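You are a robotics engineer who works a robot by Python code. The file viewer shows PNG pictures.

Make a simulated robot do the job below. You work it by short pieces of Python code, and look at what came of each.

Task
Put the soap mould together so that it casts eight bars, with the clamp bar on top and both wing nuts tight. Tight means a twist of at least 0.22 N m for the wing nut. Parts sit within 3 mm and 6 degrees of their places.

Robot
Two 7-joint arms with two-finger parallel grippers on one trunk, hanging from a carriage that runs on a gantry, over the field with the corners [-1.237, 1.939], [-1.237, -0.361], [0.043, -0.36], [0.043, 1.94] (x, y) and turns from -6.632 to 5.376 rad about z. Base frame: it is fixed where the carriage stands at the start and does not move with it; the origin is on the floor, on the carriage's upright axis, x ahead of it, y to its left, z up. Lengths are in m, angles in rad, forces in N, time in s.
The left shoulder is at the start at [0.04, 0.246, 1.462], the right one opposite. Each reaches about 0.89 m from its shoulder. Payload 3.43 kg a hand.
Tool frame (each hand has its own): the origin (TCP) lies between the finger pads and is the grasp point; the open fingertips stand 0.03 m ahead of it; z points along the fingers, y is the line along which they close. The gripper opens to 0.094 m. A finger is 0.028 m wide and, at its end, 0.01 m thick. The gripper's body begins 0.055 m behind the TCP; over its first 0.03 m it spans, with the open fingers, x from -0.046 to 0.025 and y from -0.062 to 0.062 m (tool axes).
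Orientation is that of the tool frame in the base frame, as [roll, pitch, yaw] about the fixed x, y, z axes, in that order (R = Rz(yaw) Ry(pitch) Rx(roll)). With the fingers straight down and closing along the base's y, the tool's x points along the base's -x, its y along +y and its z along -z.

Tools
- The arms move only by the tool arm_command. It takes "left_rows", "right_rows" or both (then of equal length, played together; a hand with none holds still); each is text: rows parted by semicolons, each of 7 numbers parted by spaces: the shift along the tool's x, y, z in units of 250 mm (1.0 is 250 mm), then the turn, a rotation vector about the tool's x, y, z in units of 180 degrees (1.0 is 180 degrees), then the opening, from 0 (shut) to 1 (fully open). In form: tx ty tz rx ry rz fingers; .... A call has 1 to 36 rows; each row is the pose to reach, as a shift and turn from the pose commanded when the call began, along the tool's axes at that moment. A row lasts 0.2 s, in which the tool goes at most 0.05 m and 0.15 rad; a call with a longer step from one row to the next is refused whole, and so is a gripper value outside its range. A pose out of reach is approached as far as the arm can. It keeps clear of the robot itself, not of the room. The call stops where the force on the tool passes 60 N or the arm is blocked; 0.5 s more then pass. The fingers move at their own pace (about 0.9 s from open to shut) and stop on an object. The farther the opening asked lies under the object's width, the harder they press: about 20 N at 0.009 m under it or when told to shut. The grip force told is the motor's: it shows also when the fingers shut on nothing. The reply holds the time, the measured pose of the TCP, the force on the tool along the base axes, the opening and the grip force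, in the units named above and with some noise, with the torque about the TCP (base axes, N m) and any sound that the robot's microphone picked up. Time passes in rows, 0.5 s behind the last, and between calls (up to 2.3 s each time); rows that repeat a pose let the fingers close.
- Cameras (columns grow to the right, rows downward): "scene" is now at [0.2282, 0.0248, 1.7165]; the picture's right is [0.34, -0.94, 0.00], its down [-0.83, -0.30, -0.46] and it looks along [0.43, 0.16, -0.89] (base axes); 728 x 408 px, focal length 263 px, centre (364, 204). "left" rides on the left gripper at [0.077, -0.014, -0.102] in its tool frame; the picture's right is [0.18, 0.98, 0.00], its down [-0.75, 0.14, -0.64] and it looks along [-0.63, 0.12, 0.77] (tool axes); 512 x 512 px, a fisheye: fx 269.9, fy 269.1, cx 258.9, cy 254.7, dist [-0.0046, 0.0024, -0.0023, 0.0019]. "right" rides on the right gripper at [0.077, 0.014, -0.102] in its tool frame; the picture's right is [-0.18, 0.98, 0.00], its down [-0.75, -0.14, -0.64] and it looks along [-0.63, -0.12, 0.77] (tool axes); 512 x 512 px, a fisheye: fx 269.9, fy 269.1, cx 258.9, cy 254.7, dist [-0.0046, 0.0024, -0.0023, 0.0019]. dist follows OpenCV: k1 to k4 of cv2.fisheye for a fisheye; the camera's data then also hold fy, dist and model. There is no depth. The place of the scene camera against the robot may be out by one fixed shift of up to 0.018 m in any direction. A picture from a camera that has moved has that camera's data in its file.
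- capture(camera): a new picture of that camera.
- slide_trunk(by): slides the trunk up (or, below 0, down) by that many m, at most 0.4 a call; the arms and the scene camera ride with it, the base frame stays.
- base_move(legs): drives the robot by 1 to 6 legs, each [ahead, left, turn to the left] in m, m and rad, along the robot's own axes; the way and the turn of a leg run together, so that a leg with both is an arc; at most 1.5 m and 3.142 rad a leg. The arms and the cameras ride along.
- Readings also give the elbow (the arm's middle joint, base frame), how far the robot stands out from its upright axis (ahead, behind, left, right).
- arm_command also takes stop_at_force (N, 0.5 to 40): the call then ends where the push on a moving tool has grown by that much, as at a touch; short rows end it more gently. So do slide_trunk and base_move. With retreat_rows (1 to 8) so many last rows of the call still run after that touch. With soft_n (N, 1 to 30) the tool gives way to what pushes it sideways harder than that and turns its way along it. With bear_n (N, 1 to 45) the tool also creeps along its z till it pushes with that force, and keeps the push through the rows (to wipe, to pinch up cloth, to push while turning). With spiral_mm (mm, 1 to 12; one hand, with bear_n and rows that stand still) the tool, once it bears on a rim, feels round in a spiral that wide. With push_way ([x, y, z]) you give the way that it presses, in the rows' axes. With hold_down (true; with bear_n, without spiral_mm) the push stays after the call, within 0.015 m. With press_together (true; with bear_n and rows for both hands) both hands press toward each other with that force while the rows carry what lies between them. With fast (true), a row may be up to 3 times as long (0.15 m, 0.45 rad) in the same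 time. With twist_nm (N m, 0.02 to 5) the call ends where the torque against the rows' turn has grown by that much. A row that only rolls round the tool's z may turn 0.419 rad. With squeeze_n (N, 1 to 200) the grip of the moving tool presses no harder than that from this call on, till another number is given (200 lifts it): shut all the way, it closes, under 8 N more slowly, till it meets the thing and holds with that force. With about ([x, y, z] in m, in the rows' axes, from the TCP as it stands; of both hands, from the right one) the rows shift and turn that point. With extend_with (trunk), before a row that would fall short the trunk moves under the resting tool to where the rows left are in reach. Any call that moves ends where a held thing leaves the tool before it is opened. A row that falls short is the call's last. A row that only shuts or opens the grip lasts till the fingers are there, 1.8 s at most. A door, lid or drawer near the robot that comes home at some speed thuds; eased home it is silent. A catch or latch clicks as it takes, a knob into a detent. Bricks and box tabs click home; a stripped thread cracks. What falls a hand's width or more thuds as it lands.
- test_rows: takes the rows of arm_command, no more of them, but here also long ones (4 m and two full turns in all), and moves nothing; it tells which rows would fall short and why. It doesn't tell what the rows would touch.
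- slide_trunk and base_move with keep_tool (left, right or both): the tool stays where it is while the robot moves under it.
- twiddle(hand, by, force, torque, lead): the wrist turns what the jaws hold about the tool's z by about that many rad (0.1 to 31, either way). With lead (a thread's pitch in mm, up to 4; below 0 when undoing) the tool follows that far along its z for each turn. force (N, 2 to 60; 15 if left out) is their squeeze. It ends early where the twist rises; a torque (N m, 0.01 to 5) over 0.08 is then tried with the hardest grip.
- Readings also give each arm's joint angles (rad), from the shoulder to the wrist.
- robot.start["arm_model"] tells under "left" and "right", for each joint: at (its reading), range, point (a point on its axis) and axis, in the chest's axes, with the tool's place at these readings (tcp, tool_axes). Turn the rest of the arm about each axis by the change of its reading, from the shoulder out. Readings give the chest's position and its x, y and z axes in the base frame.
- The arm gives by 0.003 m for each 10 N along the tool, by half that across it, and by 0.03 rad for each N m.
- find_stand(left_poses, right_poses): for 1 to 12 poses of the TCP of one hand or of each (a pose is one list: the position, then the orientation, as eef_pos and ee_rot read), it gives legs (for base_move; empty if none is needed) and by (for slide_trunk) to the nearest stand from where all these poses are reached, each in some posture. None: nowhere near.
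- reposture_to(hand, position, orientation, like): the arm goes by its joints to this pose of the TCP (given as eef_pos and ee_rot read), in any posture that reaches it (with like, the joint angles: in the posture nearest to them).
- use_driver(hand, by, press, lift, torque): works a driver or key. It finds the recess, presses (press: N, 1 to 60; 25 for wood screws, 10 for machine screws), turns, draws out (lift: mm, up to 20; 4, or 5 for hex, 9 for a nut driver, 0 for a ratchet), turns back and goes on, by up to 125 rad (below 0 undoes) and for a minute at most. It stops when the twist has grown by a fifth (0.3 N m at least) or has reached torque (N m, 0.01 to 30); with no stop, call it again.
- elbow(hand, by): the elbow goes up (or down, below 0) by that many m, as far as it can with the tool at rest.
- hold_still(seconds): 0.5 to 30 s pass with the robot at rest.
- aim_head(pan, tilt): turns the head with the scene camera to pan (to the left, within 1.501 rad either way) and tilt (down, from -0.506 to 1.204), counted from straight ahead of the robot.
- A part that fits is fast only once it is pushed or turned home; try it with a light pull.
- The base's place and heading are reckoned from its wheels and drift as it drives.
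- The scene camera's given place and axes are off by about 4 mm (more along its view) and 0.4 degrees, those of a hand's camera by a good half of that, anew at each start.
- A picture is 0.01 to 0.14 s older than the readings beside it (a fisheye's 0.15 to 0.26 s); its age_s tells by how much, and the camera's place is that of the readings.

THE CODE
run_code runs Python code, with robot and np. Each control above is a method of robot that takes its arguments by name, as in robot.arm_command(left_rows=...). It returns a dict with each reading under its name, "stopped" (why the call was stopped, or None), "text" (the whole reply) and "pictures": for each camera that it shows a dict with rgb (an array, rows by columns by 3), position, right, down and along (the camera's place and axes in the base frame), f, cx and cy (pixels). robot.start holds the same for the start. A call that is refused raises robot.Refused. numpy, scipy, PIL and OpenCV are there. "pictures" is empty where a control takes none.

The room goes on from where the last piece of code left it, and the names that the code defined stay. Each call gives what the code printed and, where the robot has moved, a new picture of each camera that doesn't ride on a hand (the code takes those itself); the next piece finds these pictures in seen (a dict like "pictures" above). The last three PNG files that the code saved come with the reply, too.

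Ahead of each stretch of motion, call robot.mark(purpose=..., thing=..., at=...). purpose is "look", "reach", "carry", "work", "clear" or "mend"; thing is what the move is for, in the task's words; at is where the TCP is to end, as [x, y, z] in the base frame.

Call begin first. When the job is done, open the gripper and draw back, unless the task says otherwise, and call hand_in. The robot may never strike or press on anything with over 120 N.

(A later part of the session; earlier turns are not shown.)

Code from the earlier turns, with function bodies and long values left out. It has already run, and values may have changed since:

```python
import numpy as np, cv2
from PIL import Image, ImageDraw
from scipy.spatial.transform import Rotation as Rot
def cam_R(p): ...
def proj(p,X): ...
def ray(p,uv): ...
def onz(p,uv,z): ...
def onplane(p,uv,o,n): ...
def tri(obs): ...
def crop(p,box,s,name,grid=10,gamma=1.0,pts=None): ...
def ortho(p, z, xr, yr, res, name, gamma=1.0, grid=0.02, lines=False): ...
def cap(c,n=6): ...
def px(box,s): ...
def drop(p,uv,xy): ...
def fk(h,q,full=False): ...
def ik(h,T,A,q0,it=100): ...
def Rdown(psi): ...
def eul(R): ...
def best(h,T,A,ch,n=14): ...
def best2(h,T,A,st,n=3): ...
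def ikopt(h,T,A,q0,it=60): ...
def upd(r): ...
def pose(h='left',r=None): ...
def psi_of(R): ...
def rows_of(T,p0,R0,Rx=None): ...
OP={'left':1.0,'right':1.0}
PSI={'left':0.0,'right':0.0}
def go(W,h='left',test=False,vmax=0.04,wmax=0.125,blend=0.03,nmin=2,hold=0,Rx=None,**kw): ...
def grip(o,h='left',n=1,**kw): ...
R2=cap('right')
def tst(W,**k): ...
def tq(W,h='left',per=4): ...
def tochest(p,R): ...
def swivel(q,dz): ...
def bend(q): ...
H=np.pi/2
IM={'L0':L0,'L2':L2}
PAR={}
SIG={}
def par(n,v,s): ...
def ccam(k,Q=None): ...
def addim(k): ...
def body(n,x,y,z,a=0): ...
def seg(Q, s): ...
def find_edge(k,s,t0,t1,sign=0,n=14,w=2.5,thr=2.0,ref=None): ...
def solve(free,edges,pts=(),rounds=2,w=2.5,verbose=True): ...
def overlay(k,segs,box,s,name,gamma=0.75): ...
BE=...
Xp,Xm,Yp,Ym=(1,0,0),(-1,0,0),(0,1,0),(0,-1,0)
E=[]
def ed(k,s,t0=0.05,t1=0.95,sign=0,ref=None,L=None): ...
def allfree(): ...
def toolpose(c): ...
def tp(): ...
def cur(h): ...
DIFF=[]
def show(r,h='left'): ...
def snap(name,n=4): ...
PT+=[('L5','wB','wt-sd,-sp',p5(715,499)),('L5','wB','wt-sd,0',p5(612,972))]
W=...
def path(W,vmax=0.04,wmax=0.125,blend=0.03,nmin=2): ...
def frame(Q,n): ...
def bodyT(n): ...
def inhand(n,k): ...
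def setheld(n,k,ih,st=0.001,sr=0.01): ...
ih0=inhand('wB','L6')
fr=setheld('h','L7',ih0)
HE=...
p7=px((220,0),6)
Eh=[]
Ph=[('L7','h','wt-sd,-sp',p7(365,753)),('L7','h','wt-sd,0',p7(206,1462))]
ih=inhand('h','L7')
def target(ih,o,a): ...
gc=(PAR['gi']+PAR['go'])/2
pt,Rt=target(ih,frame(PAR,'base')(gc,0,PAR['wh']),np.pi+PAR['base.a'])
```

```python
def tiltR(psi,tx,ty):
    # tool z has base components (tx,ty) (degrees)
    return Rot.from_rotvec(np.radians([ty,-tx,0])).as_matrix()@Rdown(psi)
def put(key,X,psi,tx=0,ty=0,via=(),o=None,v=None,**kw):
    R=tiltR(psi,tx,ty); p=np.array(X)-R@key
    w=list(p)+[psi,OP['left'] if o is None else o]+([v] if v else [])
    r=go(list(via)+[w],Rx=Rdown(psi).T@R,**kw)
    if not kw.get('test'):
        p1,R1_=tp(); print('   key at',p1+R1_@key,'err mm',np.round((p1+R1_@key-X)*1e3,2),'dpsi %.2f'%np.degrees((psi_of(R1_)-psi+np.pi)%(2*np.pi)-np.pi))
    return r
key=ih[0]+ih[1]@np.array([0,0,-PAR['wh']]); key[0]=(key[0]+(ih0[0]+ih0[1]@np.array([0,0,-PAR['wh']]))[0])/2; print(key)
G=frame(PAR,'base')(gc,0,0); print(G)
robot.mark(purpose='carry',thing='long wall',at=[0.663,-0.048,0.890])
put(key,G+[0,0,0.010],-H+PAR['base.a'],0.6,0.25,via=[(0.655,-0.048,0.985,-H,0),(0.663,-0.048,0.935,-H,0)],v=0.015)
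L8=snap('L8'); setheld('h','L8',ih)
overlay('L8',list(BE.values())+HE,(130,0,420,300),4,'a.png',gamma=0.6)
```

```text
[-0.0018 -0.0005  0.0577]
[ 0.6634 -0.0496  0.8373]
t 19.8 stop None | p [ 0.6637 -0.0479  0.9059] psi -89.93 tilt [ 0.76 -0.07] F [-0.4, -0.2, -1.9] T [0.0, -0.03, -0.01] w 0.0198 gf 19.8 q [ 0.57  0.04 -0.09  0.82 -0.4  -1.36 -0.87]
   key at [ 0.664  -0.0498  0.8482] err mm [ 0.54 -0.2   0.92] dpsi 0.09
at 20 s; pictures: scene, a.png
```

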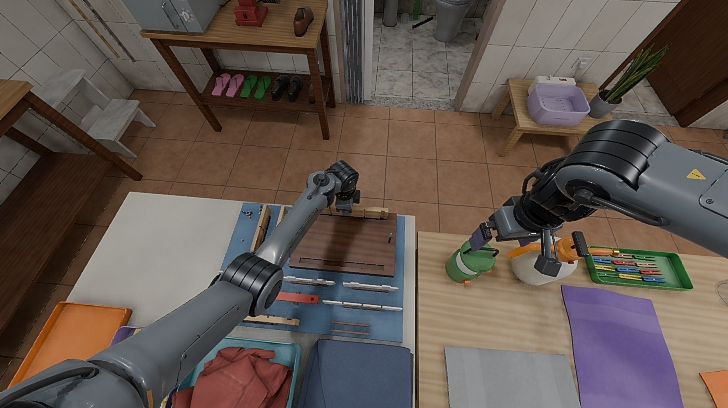

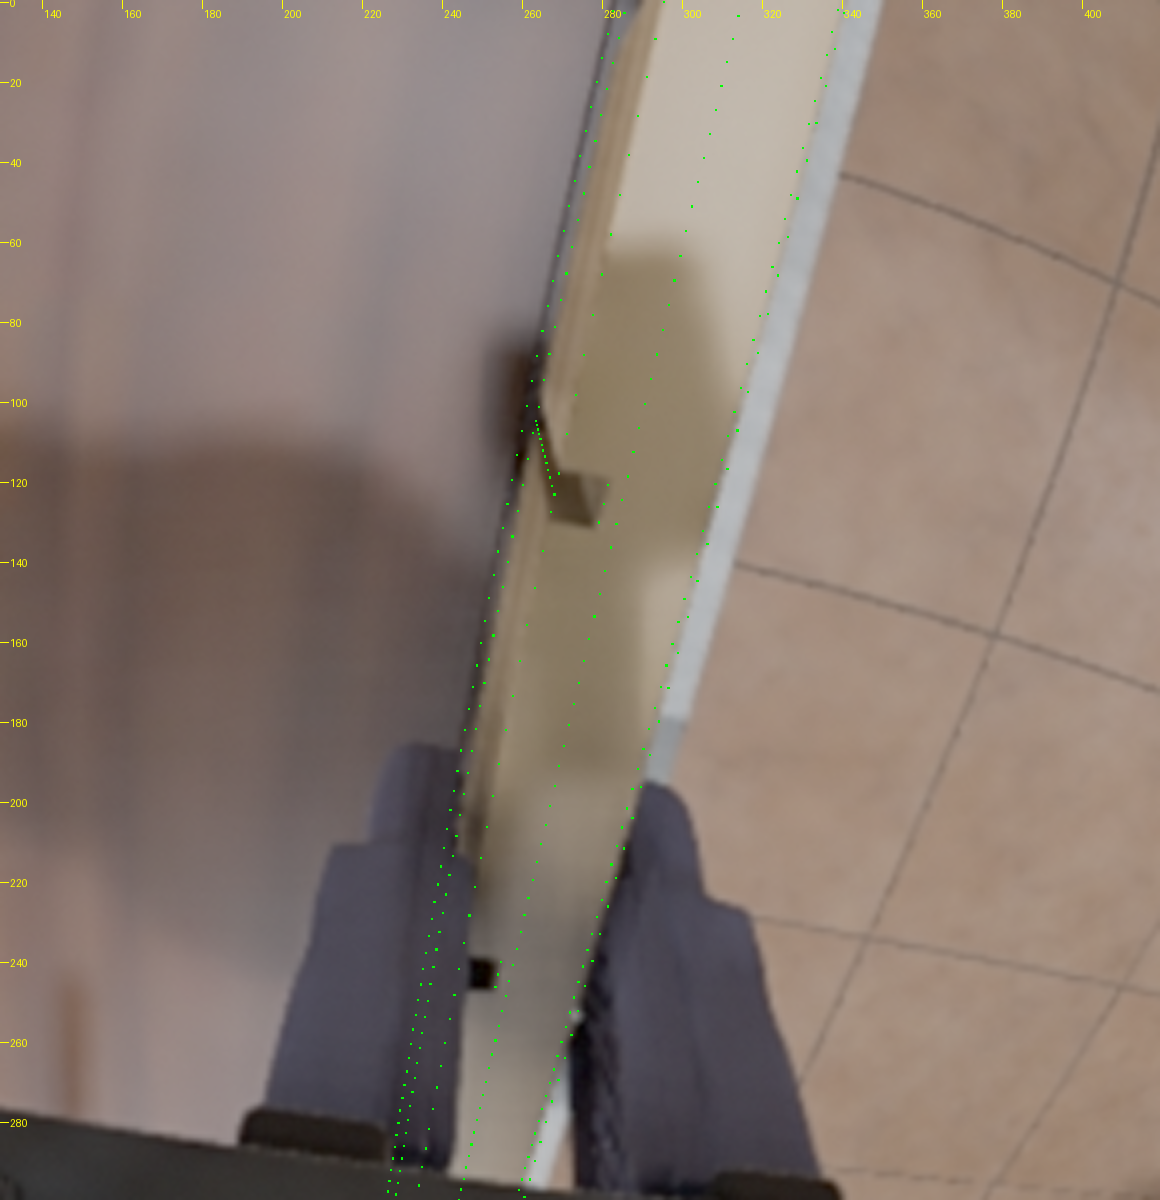

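```python
put(key,G+[0,0,-0.009],-H+PAR['base.a'],0.7,0.1,via=[],v=0.004,stop_at_force=6)
L9=snap('L9'); setheld('h','L9',ih)
overlay('L9',list(BE.values())+HE,(130,0,420,300),4,'a.png',gamma=0.6)
```

```text
t 21.4 stop stopped in row 6 (left hand): the force on the tool changed by as much as was asked; the commanded pose now lies on the row's line, as far along as the tool got | p [ 0.6626 -0.0491  0.8953] psi -90.10 tilt [0.67 0.79] F [0.5, -1.5, 0.2] T [-0.11, 0.0, 0.0] w 0.0198 gf 19.5 q [ 0.58  0.04 -0.13  0.77 -0.38 -1.33 -0.87]
    ["stopped in row 6 (left hand): the force on the tool changed by as much as was asked; the commanded pose now lies on the row's line, as far along as the tool got"]
   key at [ 0.6628 -0.0501  0.8376] err mm [-0.67 -0.52  9.31] dpsi -0.09
at 21 s; pictures: scene, a.png
```

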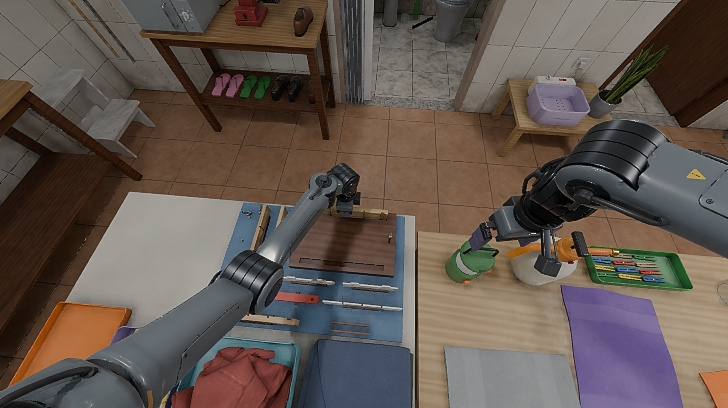

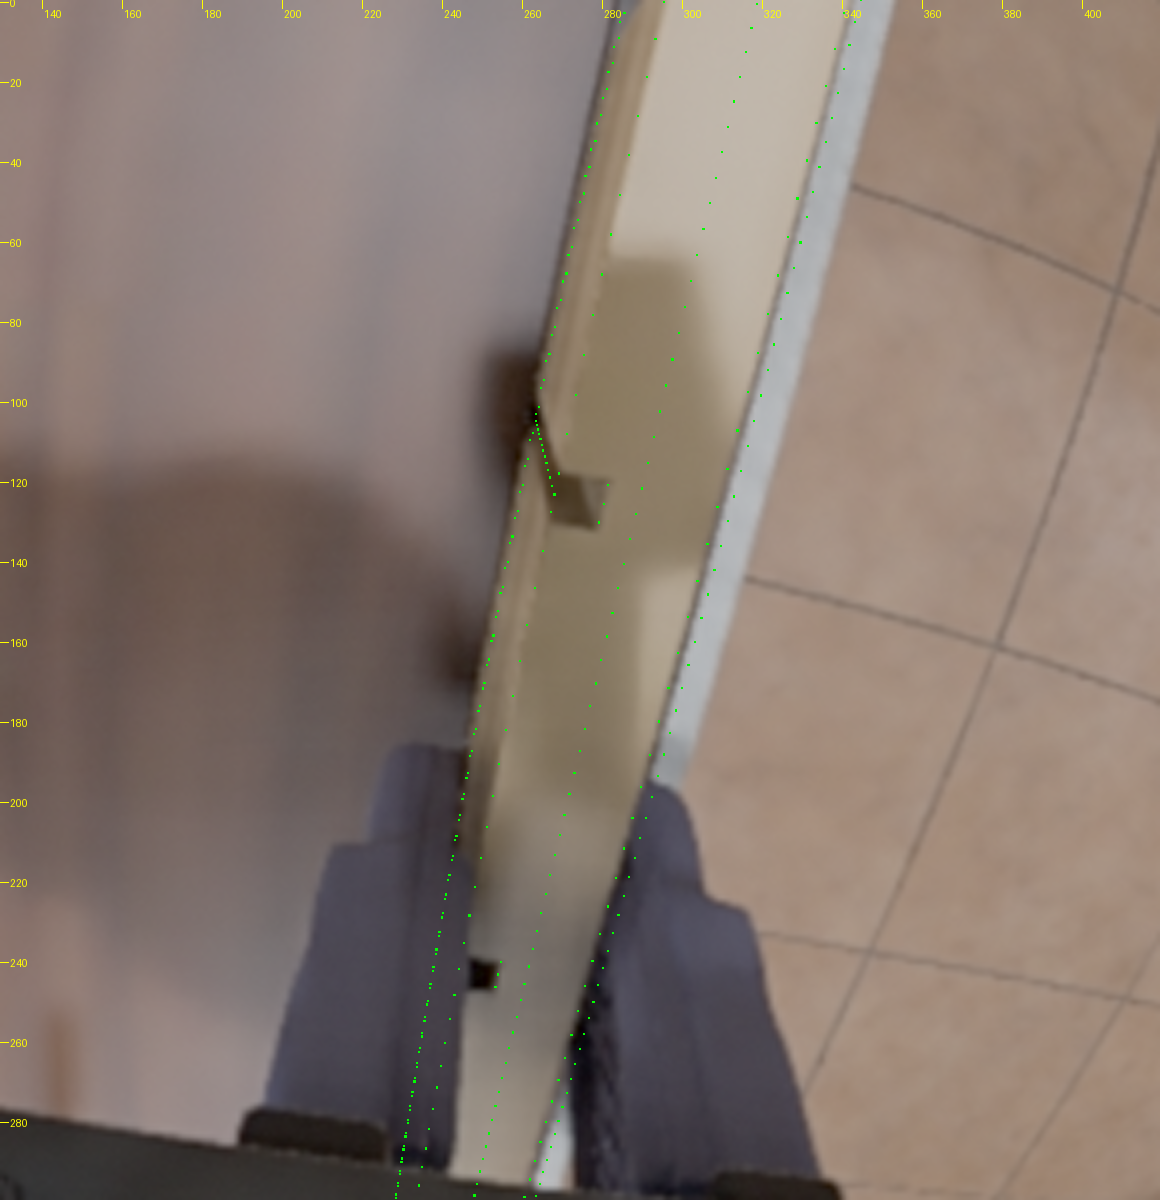

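```python
a=crop(IM['L9'],(235,0,315,130),9,None,gamma=0.7); b=crop(IM['L8'],(235,0,315,130),9,None,gamma=0.7)
im=Image.new('RGB',(1440,1170)); im.paste(b,(0,0)); im.paste(a,(720,0)); im.save('a.png')
R9=cap('right'); crop(R9,(340,140,512,260),8,'b.png',gamma=0.7)
S9=cap('scene'); crop(S9,(280,190,420,250),10,'c.png',gamma=0.7)
```

```text
at 21 s; pictures: a.png, b.png, c.png
```

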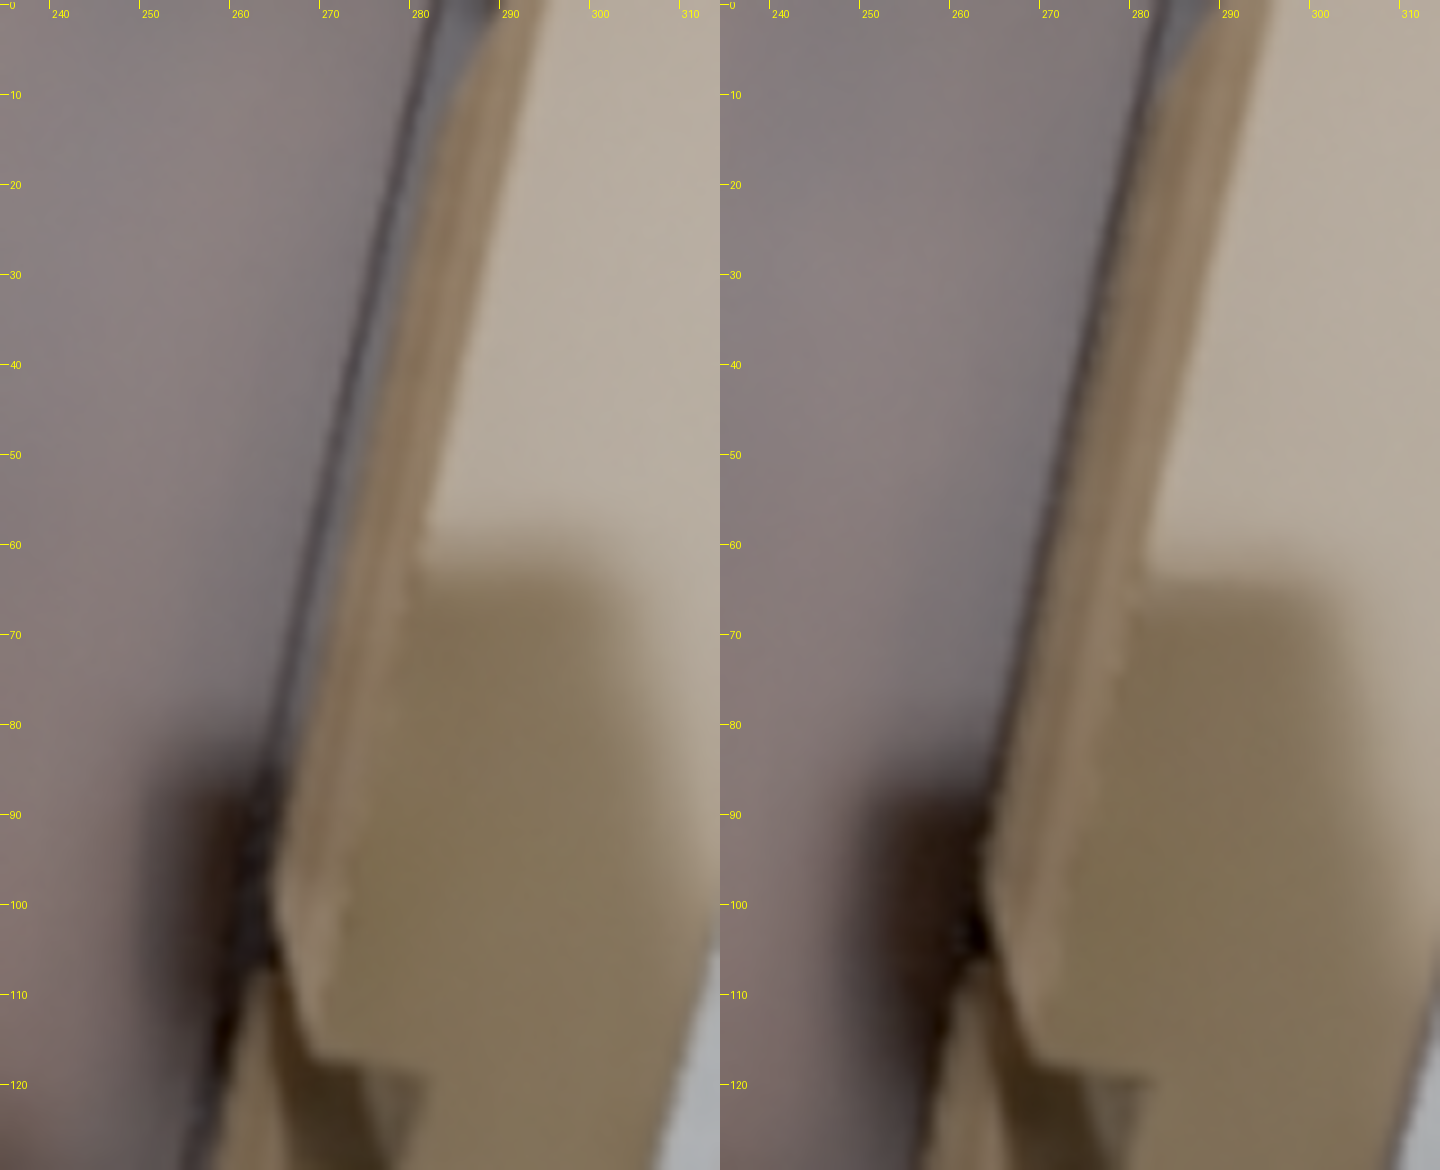

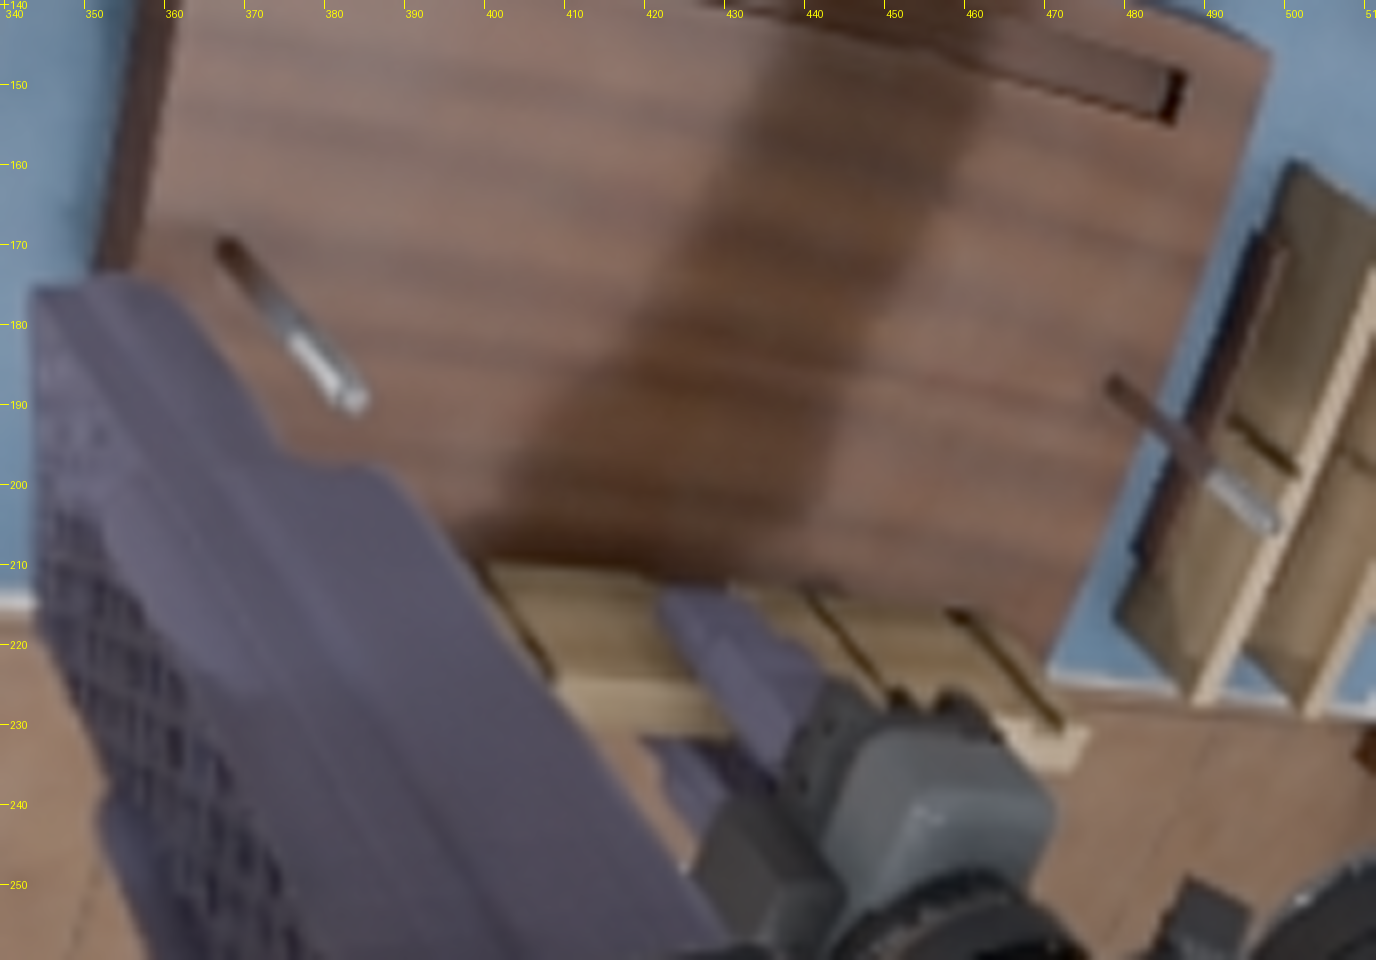

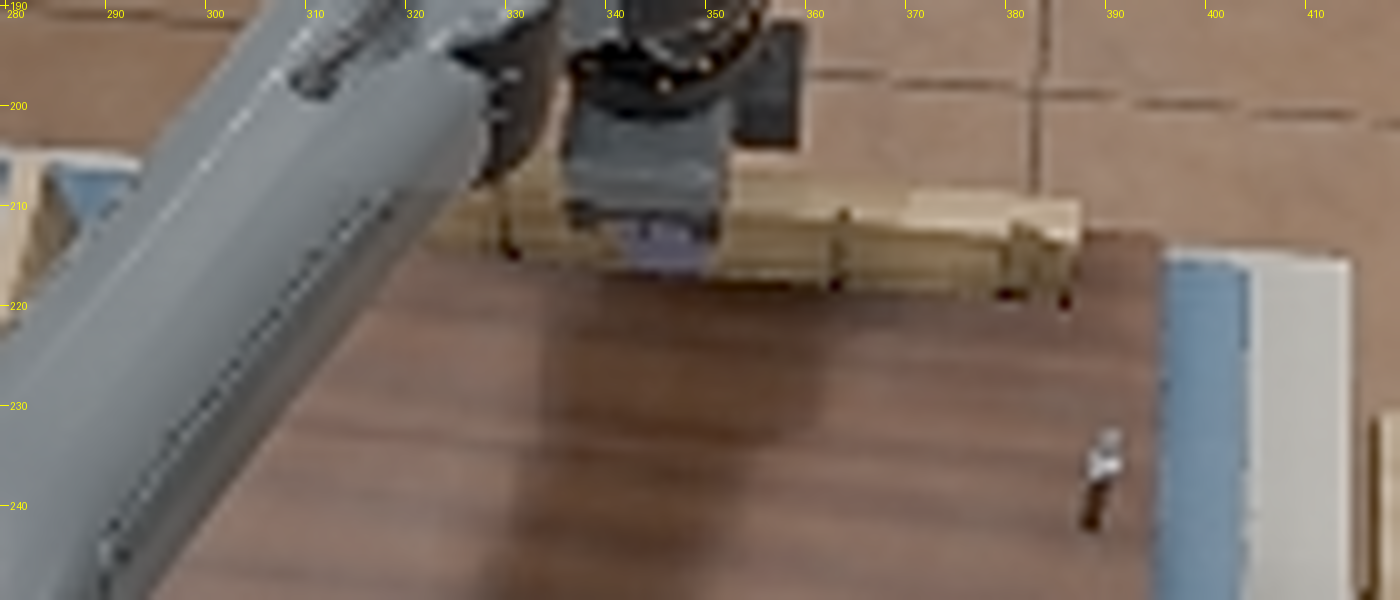

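```python
def prof(k,X0,dirv,along,offs,L=0.004):
    c=ccam(k); G_=np.array(X0)+offs[:,None,None]*np.array(dirv)+np.linspace(-L,L,15)[None,:,None]*np.array(along)
    uv=proj(c,G_).astype(np.float32)
    return cv2.remap(IM[k]['rgb'].astype(np.float32),uv[...,0],uv[...,1],cv2.INTER_CUBIC).mean(1)
offs=np.arange(-0.002,0.0046,0.00025)
print('mm  ',' '.join('%4.1f'%(o*1e3) for o in offs))
for k in ('L8','L9'):
    for y in (0.105,0.09,0.075,0.045,0.025):
        pr=prof(k,frame(PAR,'base')(PAR['gi'],y,0),(1,0,0),(0,1,0),offs)
        print(k,y,' '.join('%4.0f'%v for v in pr[:,0]))
    print(ccam(k)['position'])
# outer rim, seen straight from above in earlier views
for k,xx,y in (('L2','go',0.06),('L2','gi',0.06),('L7','go',0.06),('L7','gi',0.06),('L3','-gi',0.09),('L3','-go',0.09)):
    offs=np.arange(-0.003,0.0031,0.00025)
    pr=prof(k,frame(PAR,'base')(eval(xx,{},PAR),y,0),(1,0,0),(0,1,0),offs,0.02)
    print(k,xx,' '.join('%4.0f'%v for v in pr[:,0]),ccam(k)['position'])
print('mm    ',' '.join('%4.1f'%(o*1e3) for o in offs))
```

```text
mm   -2.0 -1.8 -1.5 -1.2 -1.0 -0.8 -0.5 -0.2  0.0  0.3  0.5  0.7  1.0  1.3  1.5  1.7  2.0  2.3  2.5  2.8  3.0  3.3  3.5  3.8  4.0  4.2  4.5
L8 0.105   93   92   91   88   81   71   60   54   54   61   69   76   79   81   82   85   89   94   99  103  104  104  103  104  105  108  111
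L8 0.09   89   88   87   84   77   67   59   54   55   60   67   72   76   78   80   83   87   91   96   99  101  102  101  101  102  104  107
L8 0.075   73   73   71   68   63   56   50   46   46   50   55   60   64   67   70   75   79   84   89   92   94   94   94   94   94   96   99
L8 0.045   51   51   50   48   44   40   35   31   28   26   26   28   32   39   48   58   67   74   79   83   84   84   83   81   80   79   77
L8 0.025   40   39   39   37   36   34   34   35   37   39   42   46   50   56   63   71   78   85   90   93   95   96   95   94   94   93   94
[0.6476 0.0316 1.0079]
L9 0.105   85   77   66   55   49   51   59   68   76   82   88   93   96   98   97   97   98  100  103  107  110  113  114  114  113  112  113
L9 0.09   83   76   66   57   52   53   59   66   74   81   86   91   94   96   96   96   97   98  101  105  109  111  113  113  112  111  112
L9 0.075   68   62   55   47   44   46   53   62   70   76   82   86   89   90   89   89   90   91   94   98  101  104  105  106  106  105  104
L9 0.045   37   33   30   30   34   41   51   61   69   75   79   82   83   83   83   82   82   82   82   84   84   84   81   77   72   67   61
L9 0.025   33   33   34   37   43   51   60   68   74   79   82   85   87   88   88   87   87   88   89   91   94   97   99  101  101  100   98
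[0.6469 0.0289 0.9986]
L2 go   74   71   67   62   57   52   49   47   47   50   54   60   67   75   83   90   95  100  103  104  105  106  106  106  106 [0.6081 0.0009 1.1402]
L2 gi   97   97   97   96   96   96   95   94   92   90   88   86   83   81   79   78   77   76   76   76   76   76   77   77   77 [0.6081 0.0009 1.1402]
L7 go   58   53   47   41   35   30   27   27   30   35   42   50   60   69   77   84   90   95   97   99  100  100  101  101  100 [0.5846 0.0297 1.0999]
L7 gi   95   95   95   95   95   95   94   93   92   90   88   86   84   82   80   78   77   77   76   76   77   77   77   77   77 [0.5846 0.0297 1.0999]
L3 -gi   79   77   74   71   68   65   62   61   62   65   69   74   80   86   92   96   99  101  103  103  103  103  102  102  101 [ 0.4607 -0.1042  1.1025]
L3 -go   94   94   94   94   93   93   92   90   88   86   84   82   80   78   77   77   77   77   77   78   78   78   78   79   79 [ 0.4607 -0.1042  1.1025]
mm     -3.0 -2.8 -2.5 -2.2 -2.0 -1.7 -1.5 -1.2 -1.0 -0.7 -0.5 -0.2  0.0  0.3  0.5  0.8  1.0  1.3  1.5  1.8  2.0  2.3  2.5  2.8  3.0
at 21 s; pictures: none, as the robot has not moved
```

```python
snap('L9b'); print(toolpose(IM['L9b'])[0],toolpose(IM['L9'])[0],np.abs(IM['L9b']['rgb']-IM['L9']['rgb']).mean())
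offs=np.arange(-0.004,0.0041,0.0005)
print('mm    ',' '.join('%4.1f'%(o*1e3) for o in offs))
for k in ('L2','L7','L8','L9','L9b'):
    for y in (0.04,0.0):
        pr=prof(k,(0.7020,y,0.810),(1,0,0),(0,1,0),offs*2,0.01)
        print(k,'table',' '.join('%4.0f'%v for v in pr[:,2]))
for k in ('L7','L8','L9','L9b'):
    pr=prof(k,frame(PAR,'base')(PAR['ax'],0.09,0),(1,0,0),(0,1,0),offs,0.01)
    print(k,'base edge',' '.join('%4.0f'%v for v in pr[:,2]))
d=np.abs(R9['rgb']-R2['rgb']).mean(2)
im=Image.new('RGB',(1400,700)); im.paste(crop(R2,(345,100,415,170),10,None),(0,0)); im.paste(crop(R9,(345,100,415,170),10,None),(700,0)); im.save('a.png')
for box in [(355,105,410,135),(470,135,505,160),(345,10,380,30)]:
    x0,y0,x1,y1=box; A=R2['rgb'][y0:y1,x0:x1].mean(2); B=R9['rgb'][y0:y1,x0:x1].mean(2)
    M=np.eye(2,3,dtype=np.float32); print(box,cv2.findTransformECC(A,B,M,cv2.MOTION_TRANSLATION)[1][:,2])
print(R2['position'],R9['position'])
```

```text
[ 0.6626 -0.0491  0.8953] [ 0.6626 -0.0491  0.8953] 0.45949015
mm     -4.0 -3.5 -3.0 -2.5 -2.0 -1.5 -1.0 -0.5  0.0  0.5  1.0  1.5  2.0  2.5  3.0  3.5  4.0
L2 table  139  149  151  145  131  111   94   84   82   82   82   82   82   81   81   81   81
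L2 table  140  152  153  148  138  117   98   89   86   86   85   85   85   84   84   84   84
L7 table   67   67   77   93   93   85   80   80   80   80   81   81   81   82   82   83   83
L7 table   65   66   74   86   88   83   80   80   81   81   82   82   83   82   82   81   81
L8 table  136  144  145  146  140  116   88   83   83   84   84   84   84   85   85   85   85
L8 table  142  152  152  153  147  122   90   83   83   84   84   85   85   84   85   85   86
L9 table  143  145  146  140  110   85   83   83   83   84   84   84   85   84   84   84   84
L9 table  150  151  151  144  112   87   84   84   85   85   85   85   86   86   86   87   87
L9b table  142  144  146  139  110   85   83   83   83   84   84   84   84   84   84   83   83
L9b table  149  150  151  144  112   86   84   84   84   85   85   85   85   86   86   86   87
L7 base edge   70   69   69   68   67   66   69   76   86   93   95   92   87   83   81   80   80
L8 base edge  128  128  127  127  126  126  125  124  121  118  122  134  141  143  145  145  146
L9 base edge  123  123  122  120  106   84   92  125  140  142  142  142  143  145  146  143  134
L9b base edge  123  122  122  119  105   84   92  124  140  141  141  142  143  144  145  142  134
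(355, 105, 410, 135) [0.6507 0.0323]
(470, 135, 505, 160) [0.2869 0.0474]
Traceback (most recent call last):
  File "code31", line 15, in <module>
    M=np.eye(2,3,dtype=np.float32); print(box,cv2.findTransformECC(A,B,M,cv2.MOTION_TRANSLATION)[1][:,2])
                                              ~~~~~~~~~~~~~~~~~~~~^^^^^^^^^^^^^^^^^^^^^^^^^^^^^^
cv2.error: OpenCV(4.12.0) /io/opencv/modules/video/src/ecc.cpp:589: error: (-7:Iterations do not converge) The algorithm stopped before its convergence. The correlation is going to be minimized. Images may be uncorrelated or non-overlapped in function 'findTransformECC'
at 21 s; pictures: a.png
```

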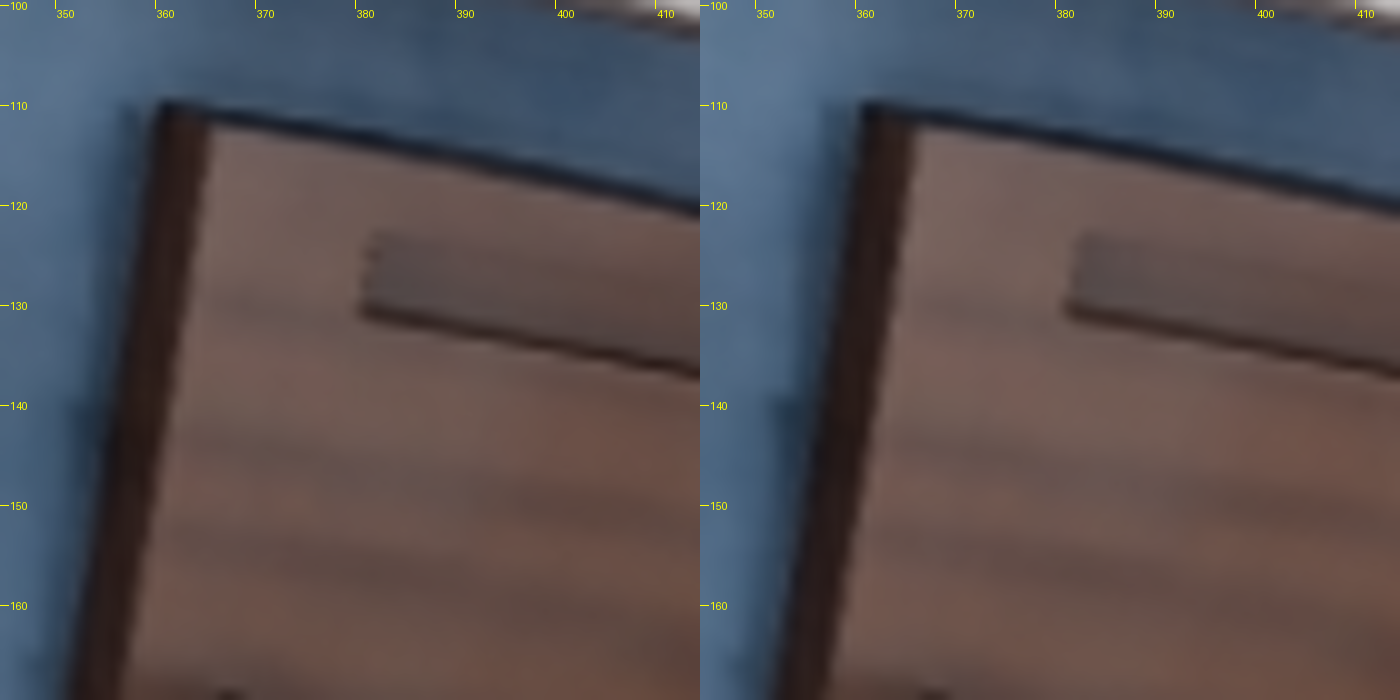

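```python
print({k:np.round([PAR[k+'_t%d'%i]*1e3 for i in range(3)]+[PAR[k+'_r%d'%i]*1e3 for i in range(3)],2) for k in ['L0','L2','L3','L4','L5','L7']})
r=upd(robot.hold_still(seconds=0.6)); show(r)
snap('L10')
offs=np.arange(-0.002,0.0046,0.00025)
print('mm  ',' '.join('%4.1f'%(o*1e3) for o in offs))
for k in ('L10',):
    for y in (0.105,0.09,0.075,0.045,0.025):
        pr=prof(k,frame(PAR,'base')(PAR['gi'],y,0),(1,0,0),(0,1,0),offs)
        print(k,y,' '.join('%4.0f'%v for v in pr[:,0]))
offs=np.arange(-0.004,0.0041,0.0005)
for k in ('L8','L9','L10'):
    pr=prof(k,(0.7020,0.04,0.810),(1,0,0),(0,1,0),offs*2,0.01)
    print(k,'table',' '.join('%4.0f'%v for v in pr[:,2]))
print(np.abs(IM['L10']['rgb']-IM['L9']['rgb']).mean())
print(np.round(np.array(DIFF)*1e3,1))
```

```text
{'L0': array([ 0.  ,  0.02,  0.17, -0.32, -0.29,  0.1 ]), 'L2': array([-0.25, -0.08, -0.18, -0.23,  0.88, -0.25]), 'L3': array([ 0.19,  0.13,  0.14,  0.41, -0.29,  0.22]), 'L4': array([-0.01, -0.05, -0.01,  0.15,  0.24, -0.23]), 'L5': array([-0.01,  0.01, -0.21, -0.27, -0.  , -0.1 ]), 'L7': array([ 0.08, -0.02,  0.1 , -0.36, -0.22,  0.17])}
t 22.0 stop None | p [ 0.6641 -0.0477  0.8966] psi -90.03 tilt [0.84 0.42] F [-1.5, -2.6, 0.5] T [0.17, 0.01, 0.03] w 0.0198 gf 19.9 q [ 0.58  0.04 -0.12  0.78 -0.38 -1.32 -0.87]
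mm   -2.0 -1.8 -1.5 -1.2 -1.0 -0.8 -0.5 -0.2  0.0  0.3  0.5  0.7  1.0  1.3  1.5  1.7  2.0  2.3  2.5  2.8  3.0  3.3  3.5  3.8  4.0  4.2  4.5
L10 0.105   89   88   88   87   86   86   84   80   72   61   51   48   52   60   69   76   82   87   91   94   94   94   94   96   98  102  105
L10 0.09   85   84   84   83   83   83   81   77   69   60   53   50   52   59   67   74   80   85   89   92   93   93   93   94   96   99  103
L10 0.075   65   64   63   63   62   61   60   57   52   46   41   38   41   48   57   65   71   77   81   84   85   85   85   85   87   91   94
L10 0.045   46   45   44   43   42   41   40   37   34   30   29   32   38   47   58   66   72   77   80   82   82   82   81   81   81   82   84
L10 0.025   29   29   29   28   28   28   28   27   27   28   31   37   44   53   61   67   73   77   80   82   83   83   83   82   83   84   86
L8 table  136  144  145  146  140  116   88   83   83   84   84   84   84   85   85   85   85
L9 table  143  145  146  140  110   85   83   83   83   84   84   84   85   84   84   84   84
L10 table  123  138  139  140  142  134  104   82   80   80   81   81   81   82   82   82   81
3.0323534
[[ 1.3  0.6  1.7  0.3  0.3  0.6]
 [ 1.1  0.6  1.6  0.8  0.1  0.7]
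 [ 1.4 -0.3 -0.1  1.  -2.4 -0.1]
 [-1.9 -0.2  1.1 -0.3  2.3  0.1]
 [ 0.   0.6  0.5  0.   0.1  1. ]
 [-1.2 -1.   1.3  1.1 -0.3 -0.7]]
at 22 s; pictures: scene
```

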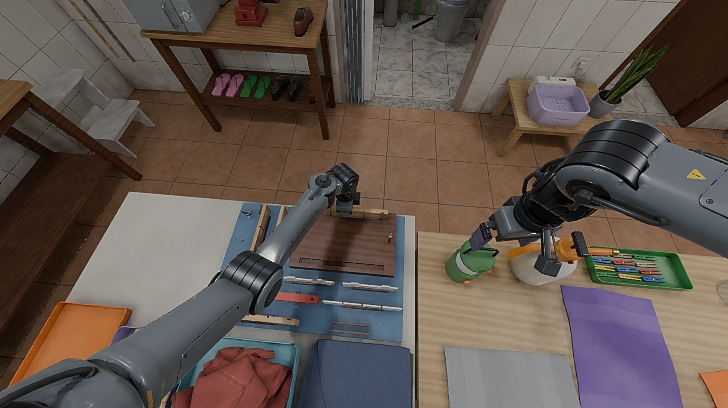

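```python
def addim(k):
    for i in range(3): par(k+'_t%d'%i,0,0.0007); par(k+'_r%d'%i,0,0.0015)
for k in IM:
    for i in range(3): SIG[k+'_t%d'%i]=(0,0.0007); SIG[k+'_r%d'%i]=(0,0.0015)
def statfree(): return [n for n in PAR if not n.startswith('h.') and (('_' not in n) or n.split('_')[0] in set([e[0] for e in E]+[p[0] for p in PT]))]
solve(statfree(),E,PT,rounds=2,verbose=False)
setheld('h','L10',ih)
overlay('L10',list(BE.values())+HE,(0,0,512,300),3,'a.png',gamma=0.7)
```

```text
ct0 0.10±0.75; cr0 -4.14±1.58; ct1 -1.66±1.85; cr1 -4.41±2.42; ct2 -1.51±2.17; cr2 -0.99±2.66; sh0 0.10±1.22; sh1 1.32±1.20; sh2 1.19±2.60; base.x 573.17±0.52; base.y -49.64±0.56; base.z 837.70±2.88; base.a -0.33±3.29; ax 112.54±0.40; ay 175.23±0.60; gi 81.31±0.38; go 98.79±0.35; gy 140.78±0.48; sy 152.24±0.55; sh 80.33±0.47; bh 27.00±5.00; wB.x 295.62±0.81; wB.y -99.75±0.85; wB.z 866.31±2.91; wB.a -0.27±3.40; wt 7.98±0.08; wl 139.30±0.84; sp 59.25±0.44; sd 4.89±0.14; wh 54.00±4.00
at 22 s; pictures: a.png
```

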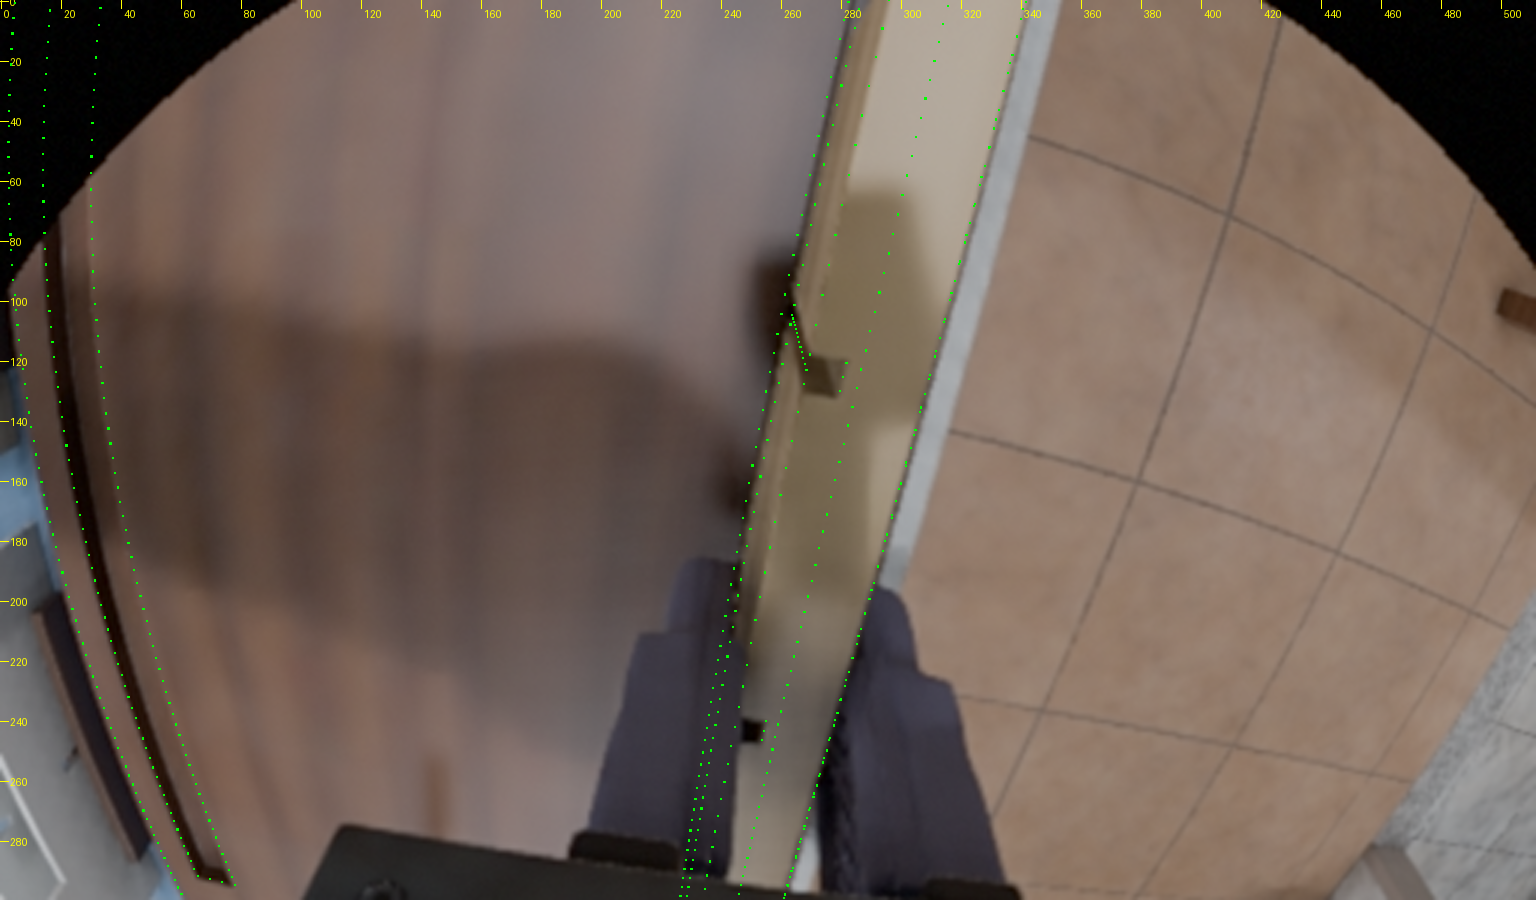

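```python
def rel(L,h='left',o=None,**kw):
    # L: list of cumulative (dx,dy,dz in mm, base axes[, dpsi deg[, open]])
    R=Rdown(PSI[h]); out=[]
    for w in L:
        d=R.T@np.array(w[:3])*1e-3/0.25; a=w[3] if len(w)>3 else 0; oo=w[4] if len(w)>4 else (OP[h] if o is None else o)
        out.append('%.6f %.6f %.6f 0 0 %.6f %.4f'%(*d,-a/180,oo))
    r=upd(robot.arm_command(**{h+'_rows':'; '.join(out)},**kw)); OP[h]=oo; PSI[h]+=np.radians(a); show(r,h); return r
def tp():
    p,R=toolpose(robot.capture(camera='left')['pictures']['left']); p2,R2_=pose('left')
    return (p+p2)/2,R@Rot.from_rotvec(Rot.from_matrix(R.T@R2_).as_rotvec()/2).as_matrix()
robot.mark(purpose='carry',thing='long wall',at=[0.663,-0.049,0.891])
rel([(-0.3,-0.7,0.3),(-0.5,-1.3,0),(-0.5,-1.3,-1.5),(-0.5,-1.3,-3),(-0.5,-1.3,-4.5),(-0.5,-1.3,-6),(-0.5,-1.3,-7.5)],stop_at_force=6)
```

```text
t 23.5 stop stopped in row 5 (left hand): the force on the tool changed by as much as was asked; the commanded pose now lies on the row's line, as far along as the tool got | p [ 0.6631 -0.0486  0.8948] psi -90.16 tilt [0.38 0.29] F [0.3, -1.3, 0.5] T [0.13, -0.02, -0.04] w 0.0198 gf 20.4 q [ 0.59  0.04 -0.12  0.77 -0.38 -1.33 -0.87]
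    ["stopped in row 5 (left hand): the force on the tool changed by as much as was asked; the commanded pose now lies on the row's line, as far along as the tool got"]
at 24 s; pictures: scene
```

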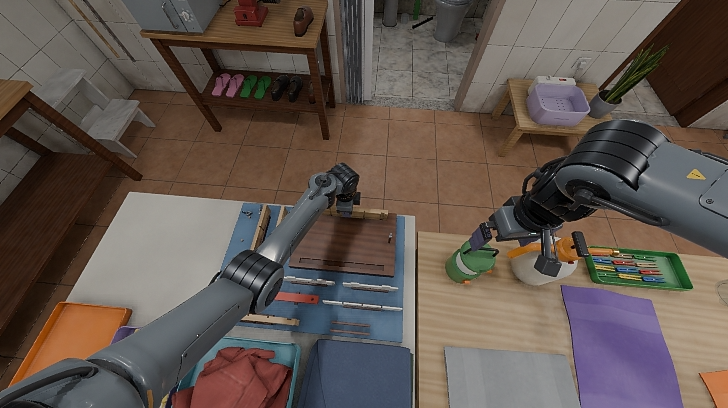

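```python
snap('L11')
def shift(a,b,box):
    x0,y0,x1,y1=box; A=IM[a]['rgb'][y0:y1,x0:x1].mean(2); B=IM[b]['rgb'][y0:y1,x0:x1].mean(2)
    M=np.eye(2,3,dtype=np.float32); return cv2.findTransformECC(A,B,M,cv2.MOTION_TRANSLATION)[1][:,2]
for a,b in (('L9','L10'),('L10','L11')):
    print(a,b,'floor',shift(a,b,(360,130,420,180)),'groove end',shift(a,b,(55,275,90,298)),'slot',shift(a,b,(262,112,290,137)),'slot2',shift(a,b,(247,234,262,252)))
for k in ('L8','L9','L10','L11'):
    for row in (20,50,75,150,175):
        c0=int(round(282-row*0.205 if row<100 else 250-(row-150)*0.15))
        g=IM[k]['rgb'][row-1:row+2,c0-8:c0+8,0].mean(0)
        print(k,row,c0-8,' '.join('%3.0f'%v for v in g))
crop(cap('scene'),(340,195,410,235),16,'a.png',gamma=0.7)
crop(IM['L3'],(420,30,512,130),10,'b.png',gamma=0.6)
```

```text
L9 L10 floor [ 0.0788 -1.1316] groove end [ 0.3017 -0.7555] slot [0.1089 0.1301] slot2 [-0.0047  0.0188]
L10 L11 floor [1.6853 0.183 ] groove end [ 0.7548 -0.5581] slot [0.0517 0.0843] slot2 [-0.2936 -0.0477]
L8 20 270 100  99  99  98  97  95  93  84  58  58  76  81  87  96 102 102
L8 50 264  94  94  93  92  90  89  84  64  58  70  79  84  92 100 101 102
L8 75 259  86  86  84  82  80  77  66  52  52  65  72  79  88  93  93  97
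L8 150 242  44  43  42  43  42  40  39  39  37  35  40  49  62  83  96  98
L8 175 238  47  46  46  44  43  42  42  40  34  28  27  42  67  78  81  79
L9 20 270  95  95  94  94  93  91  90  88  76  52  56  74  86  94  95  98
L9 50 264  95  93  92  91  89  88  87  80  60  55  69  82  91  95  95 100
L9 75 259  86  85  84  83  81  80  77  66  49  49  67  78  87  88  90  97
L9 150 242  42  42  43  44  45  46  46  46  46  45  44  57  83  92  94  93
L9 175 238  41  40  38  36  35  33  32  31  29  27  42  62  70  75  75  76
L10 20 270  92  92  91  90  89  88  86  85  76  53  53  70  83  92  93  95
L10 50 264  91  90  89  88  86  84  84  80  63  54  64  77  88  92  93  97
L10 75 259  81  81  79  78  77  76  74  66  51  46  60  72  84  86  87  94
L10 150 242  37  37  37  38  39  40  40  40  40  39  37  49  75  85  88  88
L10 175 238  41  40  39  37  35  34  33  32  31  28  36  53  65  72  73  73
L11 20 270  97  96  96  95  94  94  93  90  88  77  52  53  75  88  94  96
L11 50 264  96  94  94  92  92  90  89  89  84  63  51  66  84  93  96  98
L11 75 259  86  85  84  83  82  80  79  78  68  49  45  70  84  88  90  94
L11 150 242  38  37  36  38  38  39  40  41  41  40  39  41  53  75  89  92
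L11 175 238  42  41  40  38  37  36  35  33  32  30  26  36  60  71  74  74
at 24 s; pictures: a.png, b.png
```

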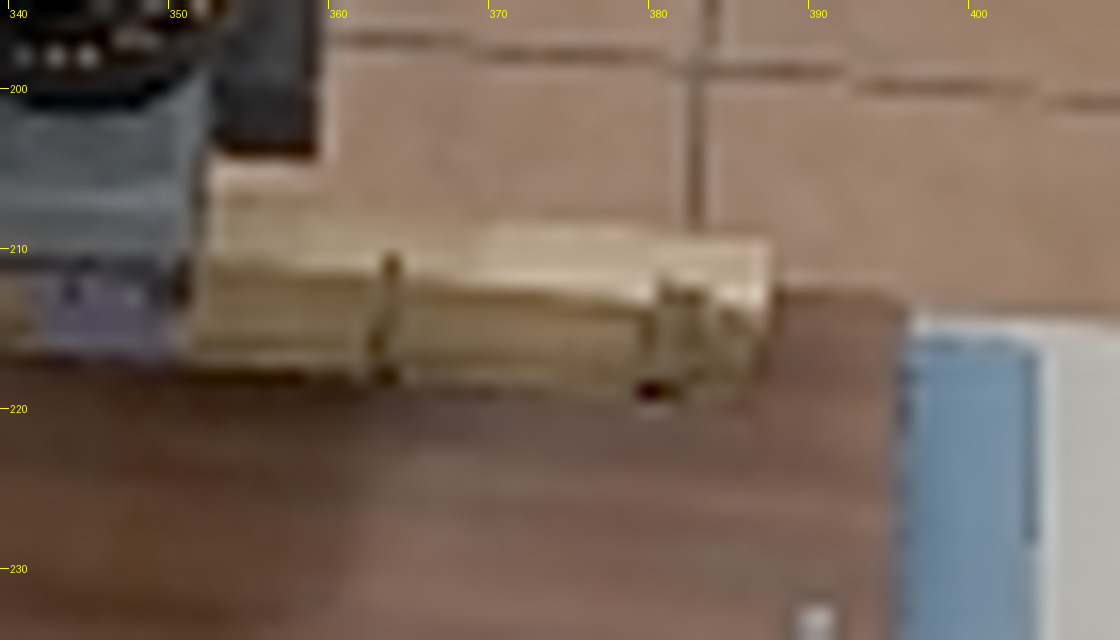

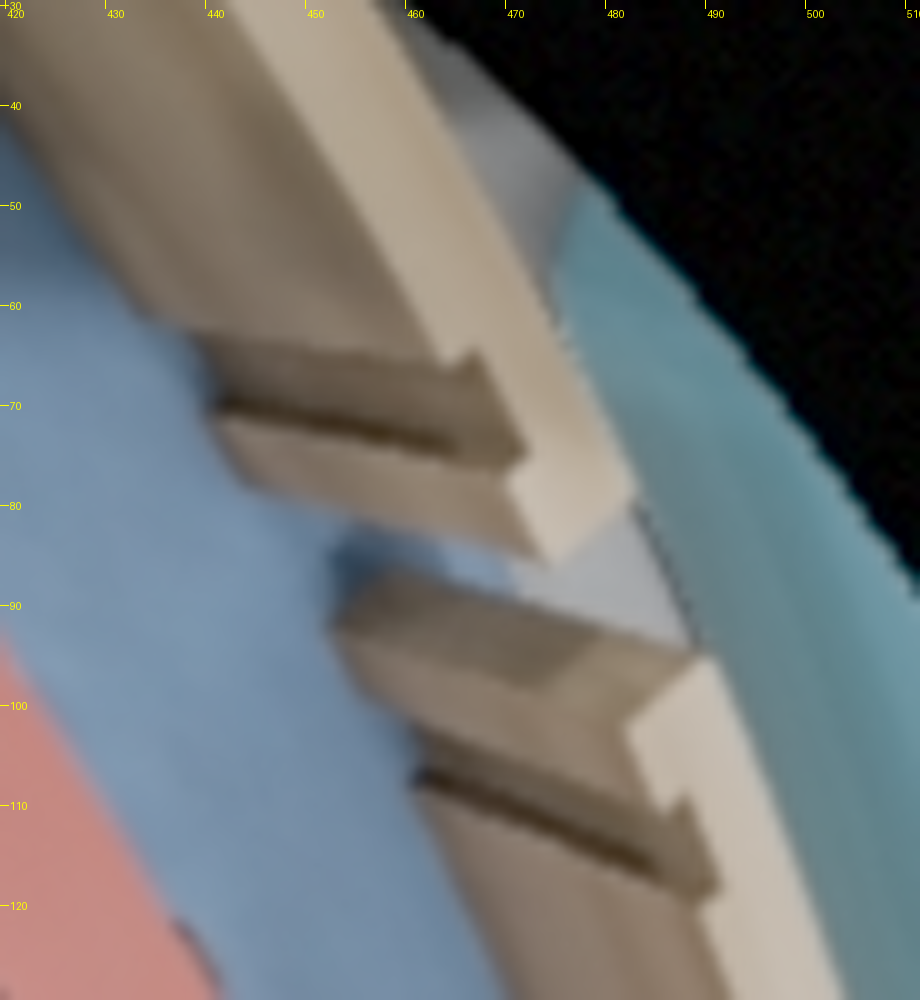

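```python
robot.mark(purpose='mend',thing='long wall',at=[0.662,-0.049,0.897])
rel([(0,0,2),(-0.6,0,3),(-0.8,0,3)])
snap('L12')
for a,b in (('L11','L12'),):
    print(a,b,'floor',shift(a,b,(360,130,420,180)),'groove end',shift(a,b,(55,275,90,298)),'slot',shift(a,b,(262,112,290,137)),'slot2',shift(a,b,(247,234,262,252)))
for k in ('L12',):
    for row in (20,50,75,150,175):
        c0=int(round(282-row*0.205 if row<100 else 250-(row-150)*0.15))
        g=IM[k]['rgb'][row-1:row+2,c0-8:c0+8,0].mean(0)
        print(k,row,c0-8,' '.join('%3.0f'%v for v in g))
im=Image.new('RGB',(1440,1170)); im.paste(crop(IM['L11'],(235,0,315,195),6,None,gamma=0.7),(0,0)); im.paste(crop(IM['L12'],(235,0,315,195),6,None,gamma=0.7),(480,0));im.paste(crop(IM['L8'],(235,0,315,195),6,None,gamma=0.7),(960,0)); im.save('a.png')
```

```text
t 24.2 stop None | p [ 0.6624 -0.0482  0.8979] psi -90.00 tilt [0.53 0.22] F [0.0, -0.4, -1.2] T [-0.02, -0.03, 0.02] w 0.0198 gf 20.3 q [ 0.58  0.04 -0.11  0.79 -0.39 -1.34 -0.87]
L11 L12 floor [-0.7885 -0.3825] groove end [ 1.2099 -1.9127] slot [ 0.0929 -0.0275] slot2 [ 0.0208 -0.032 ]
L12 20 270  97  96  95  95  94  93  92  90  87  86  78  60  67  88  98  99
L12 50 264  94  92  92  91  90  89  88  86  85  80  63  64  84  96  98  99
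L12 75 259  85  84  83  82  81  80  79  77  76  69  58  66  78  87  89  92
L12 150 242  38  37  36  36  36  37  38  39  38  38  39  39  49  77  92  95
L12 175 238  44  44  43  42  42  41  40  39  38  37  36  40  58  69  74  73
at 24 s; pictures: scene, a.png
```

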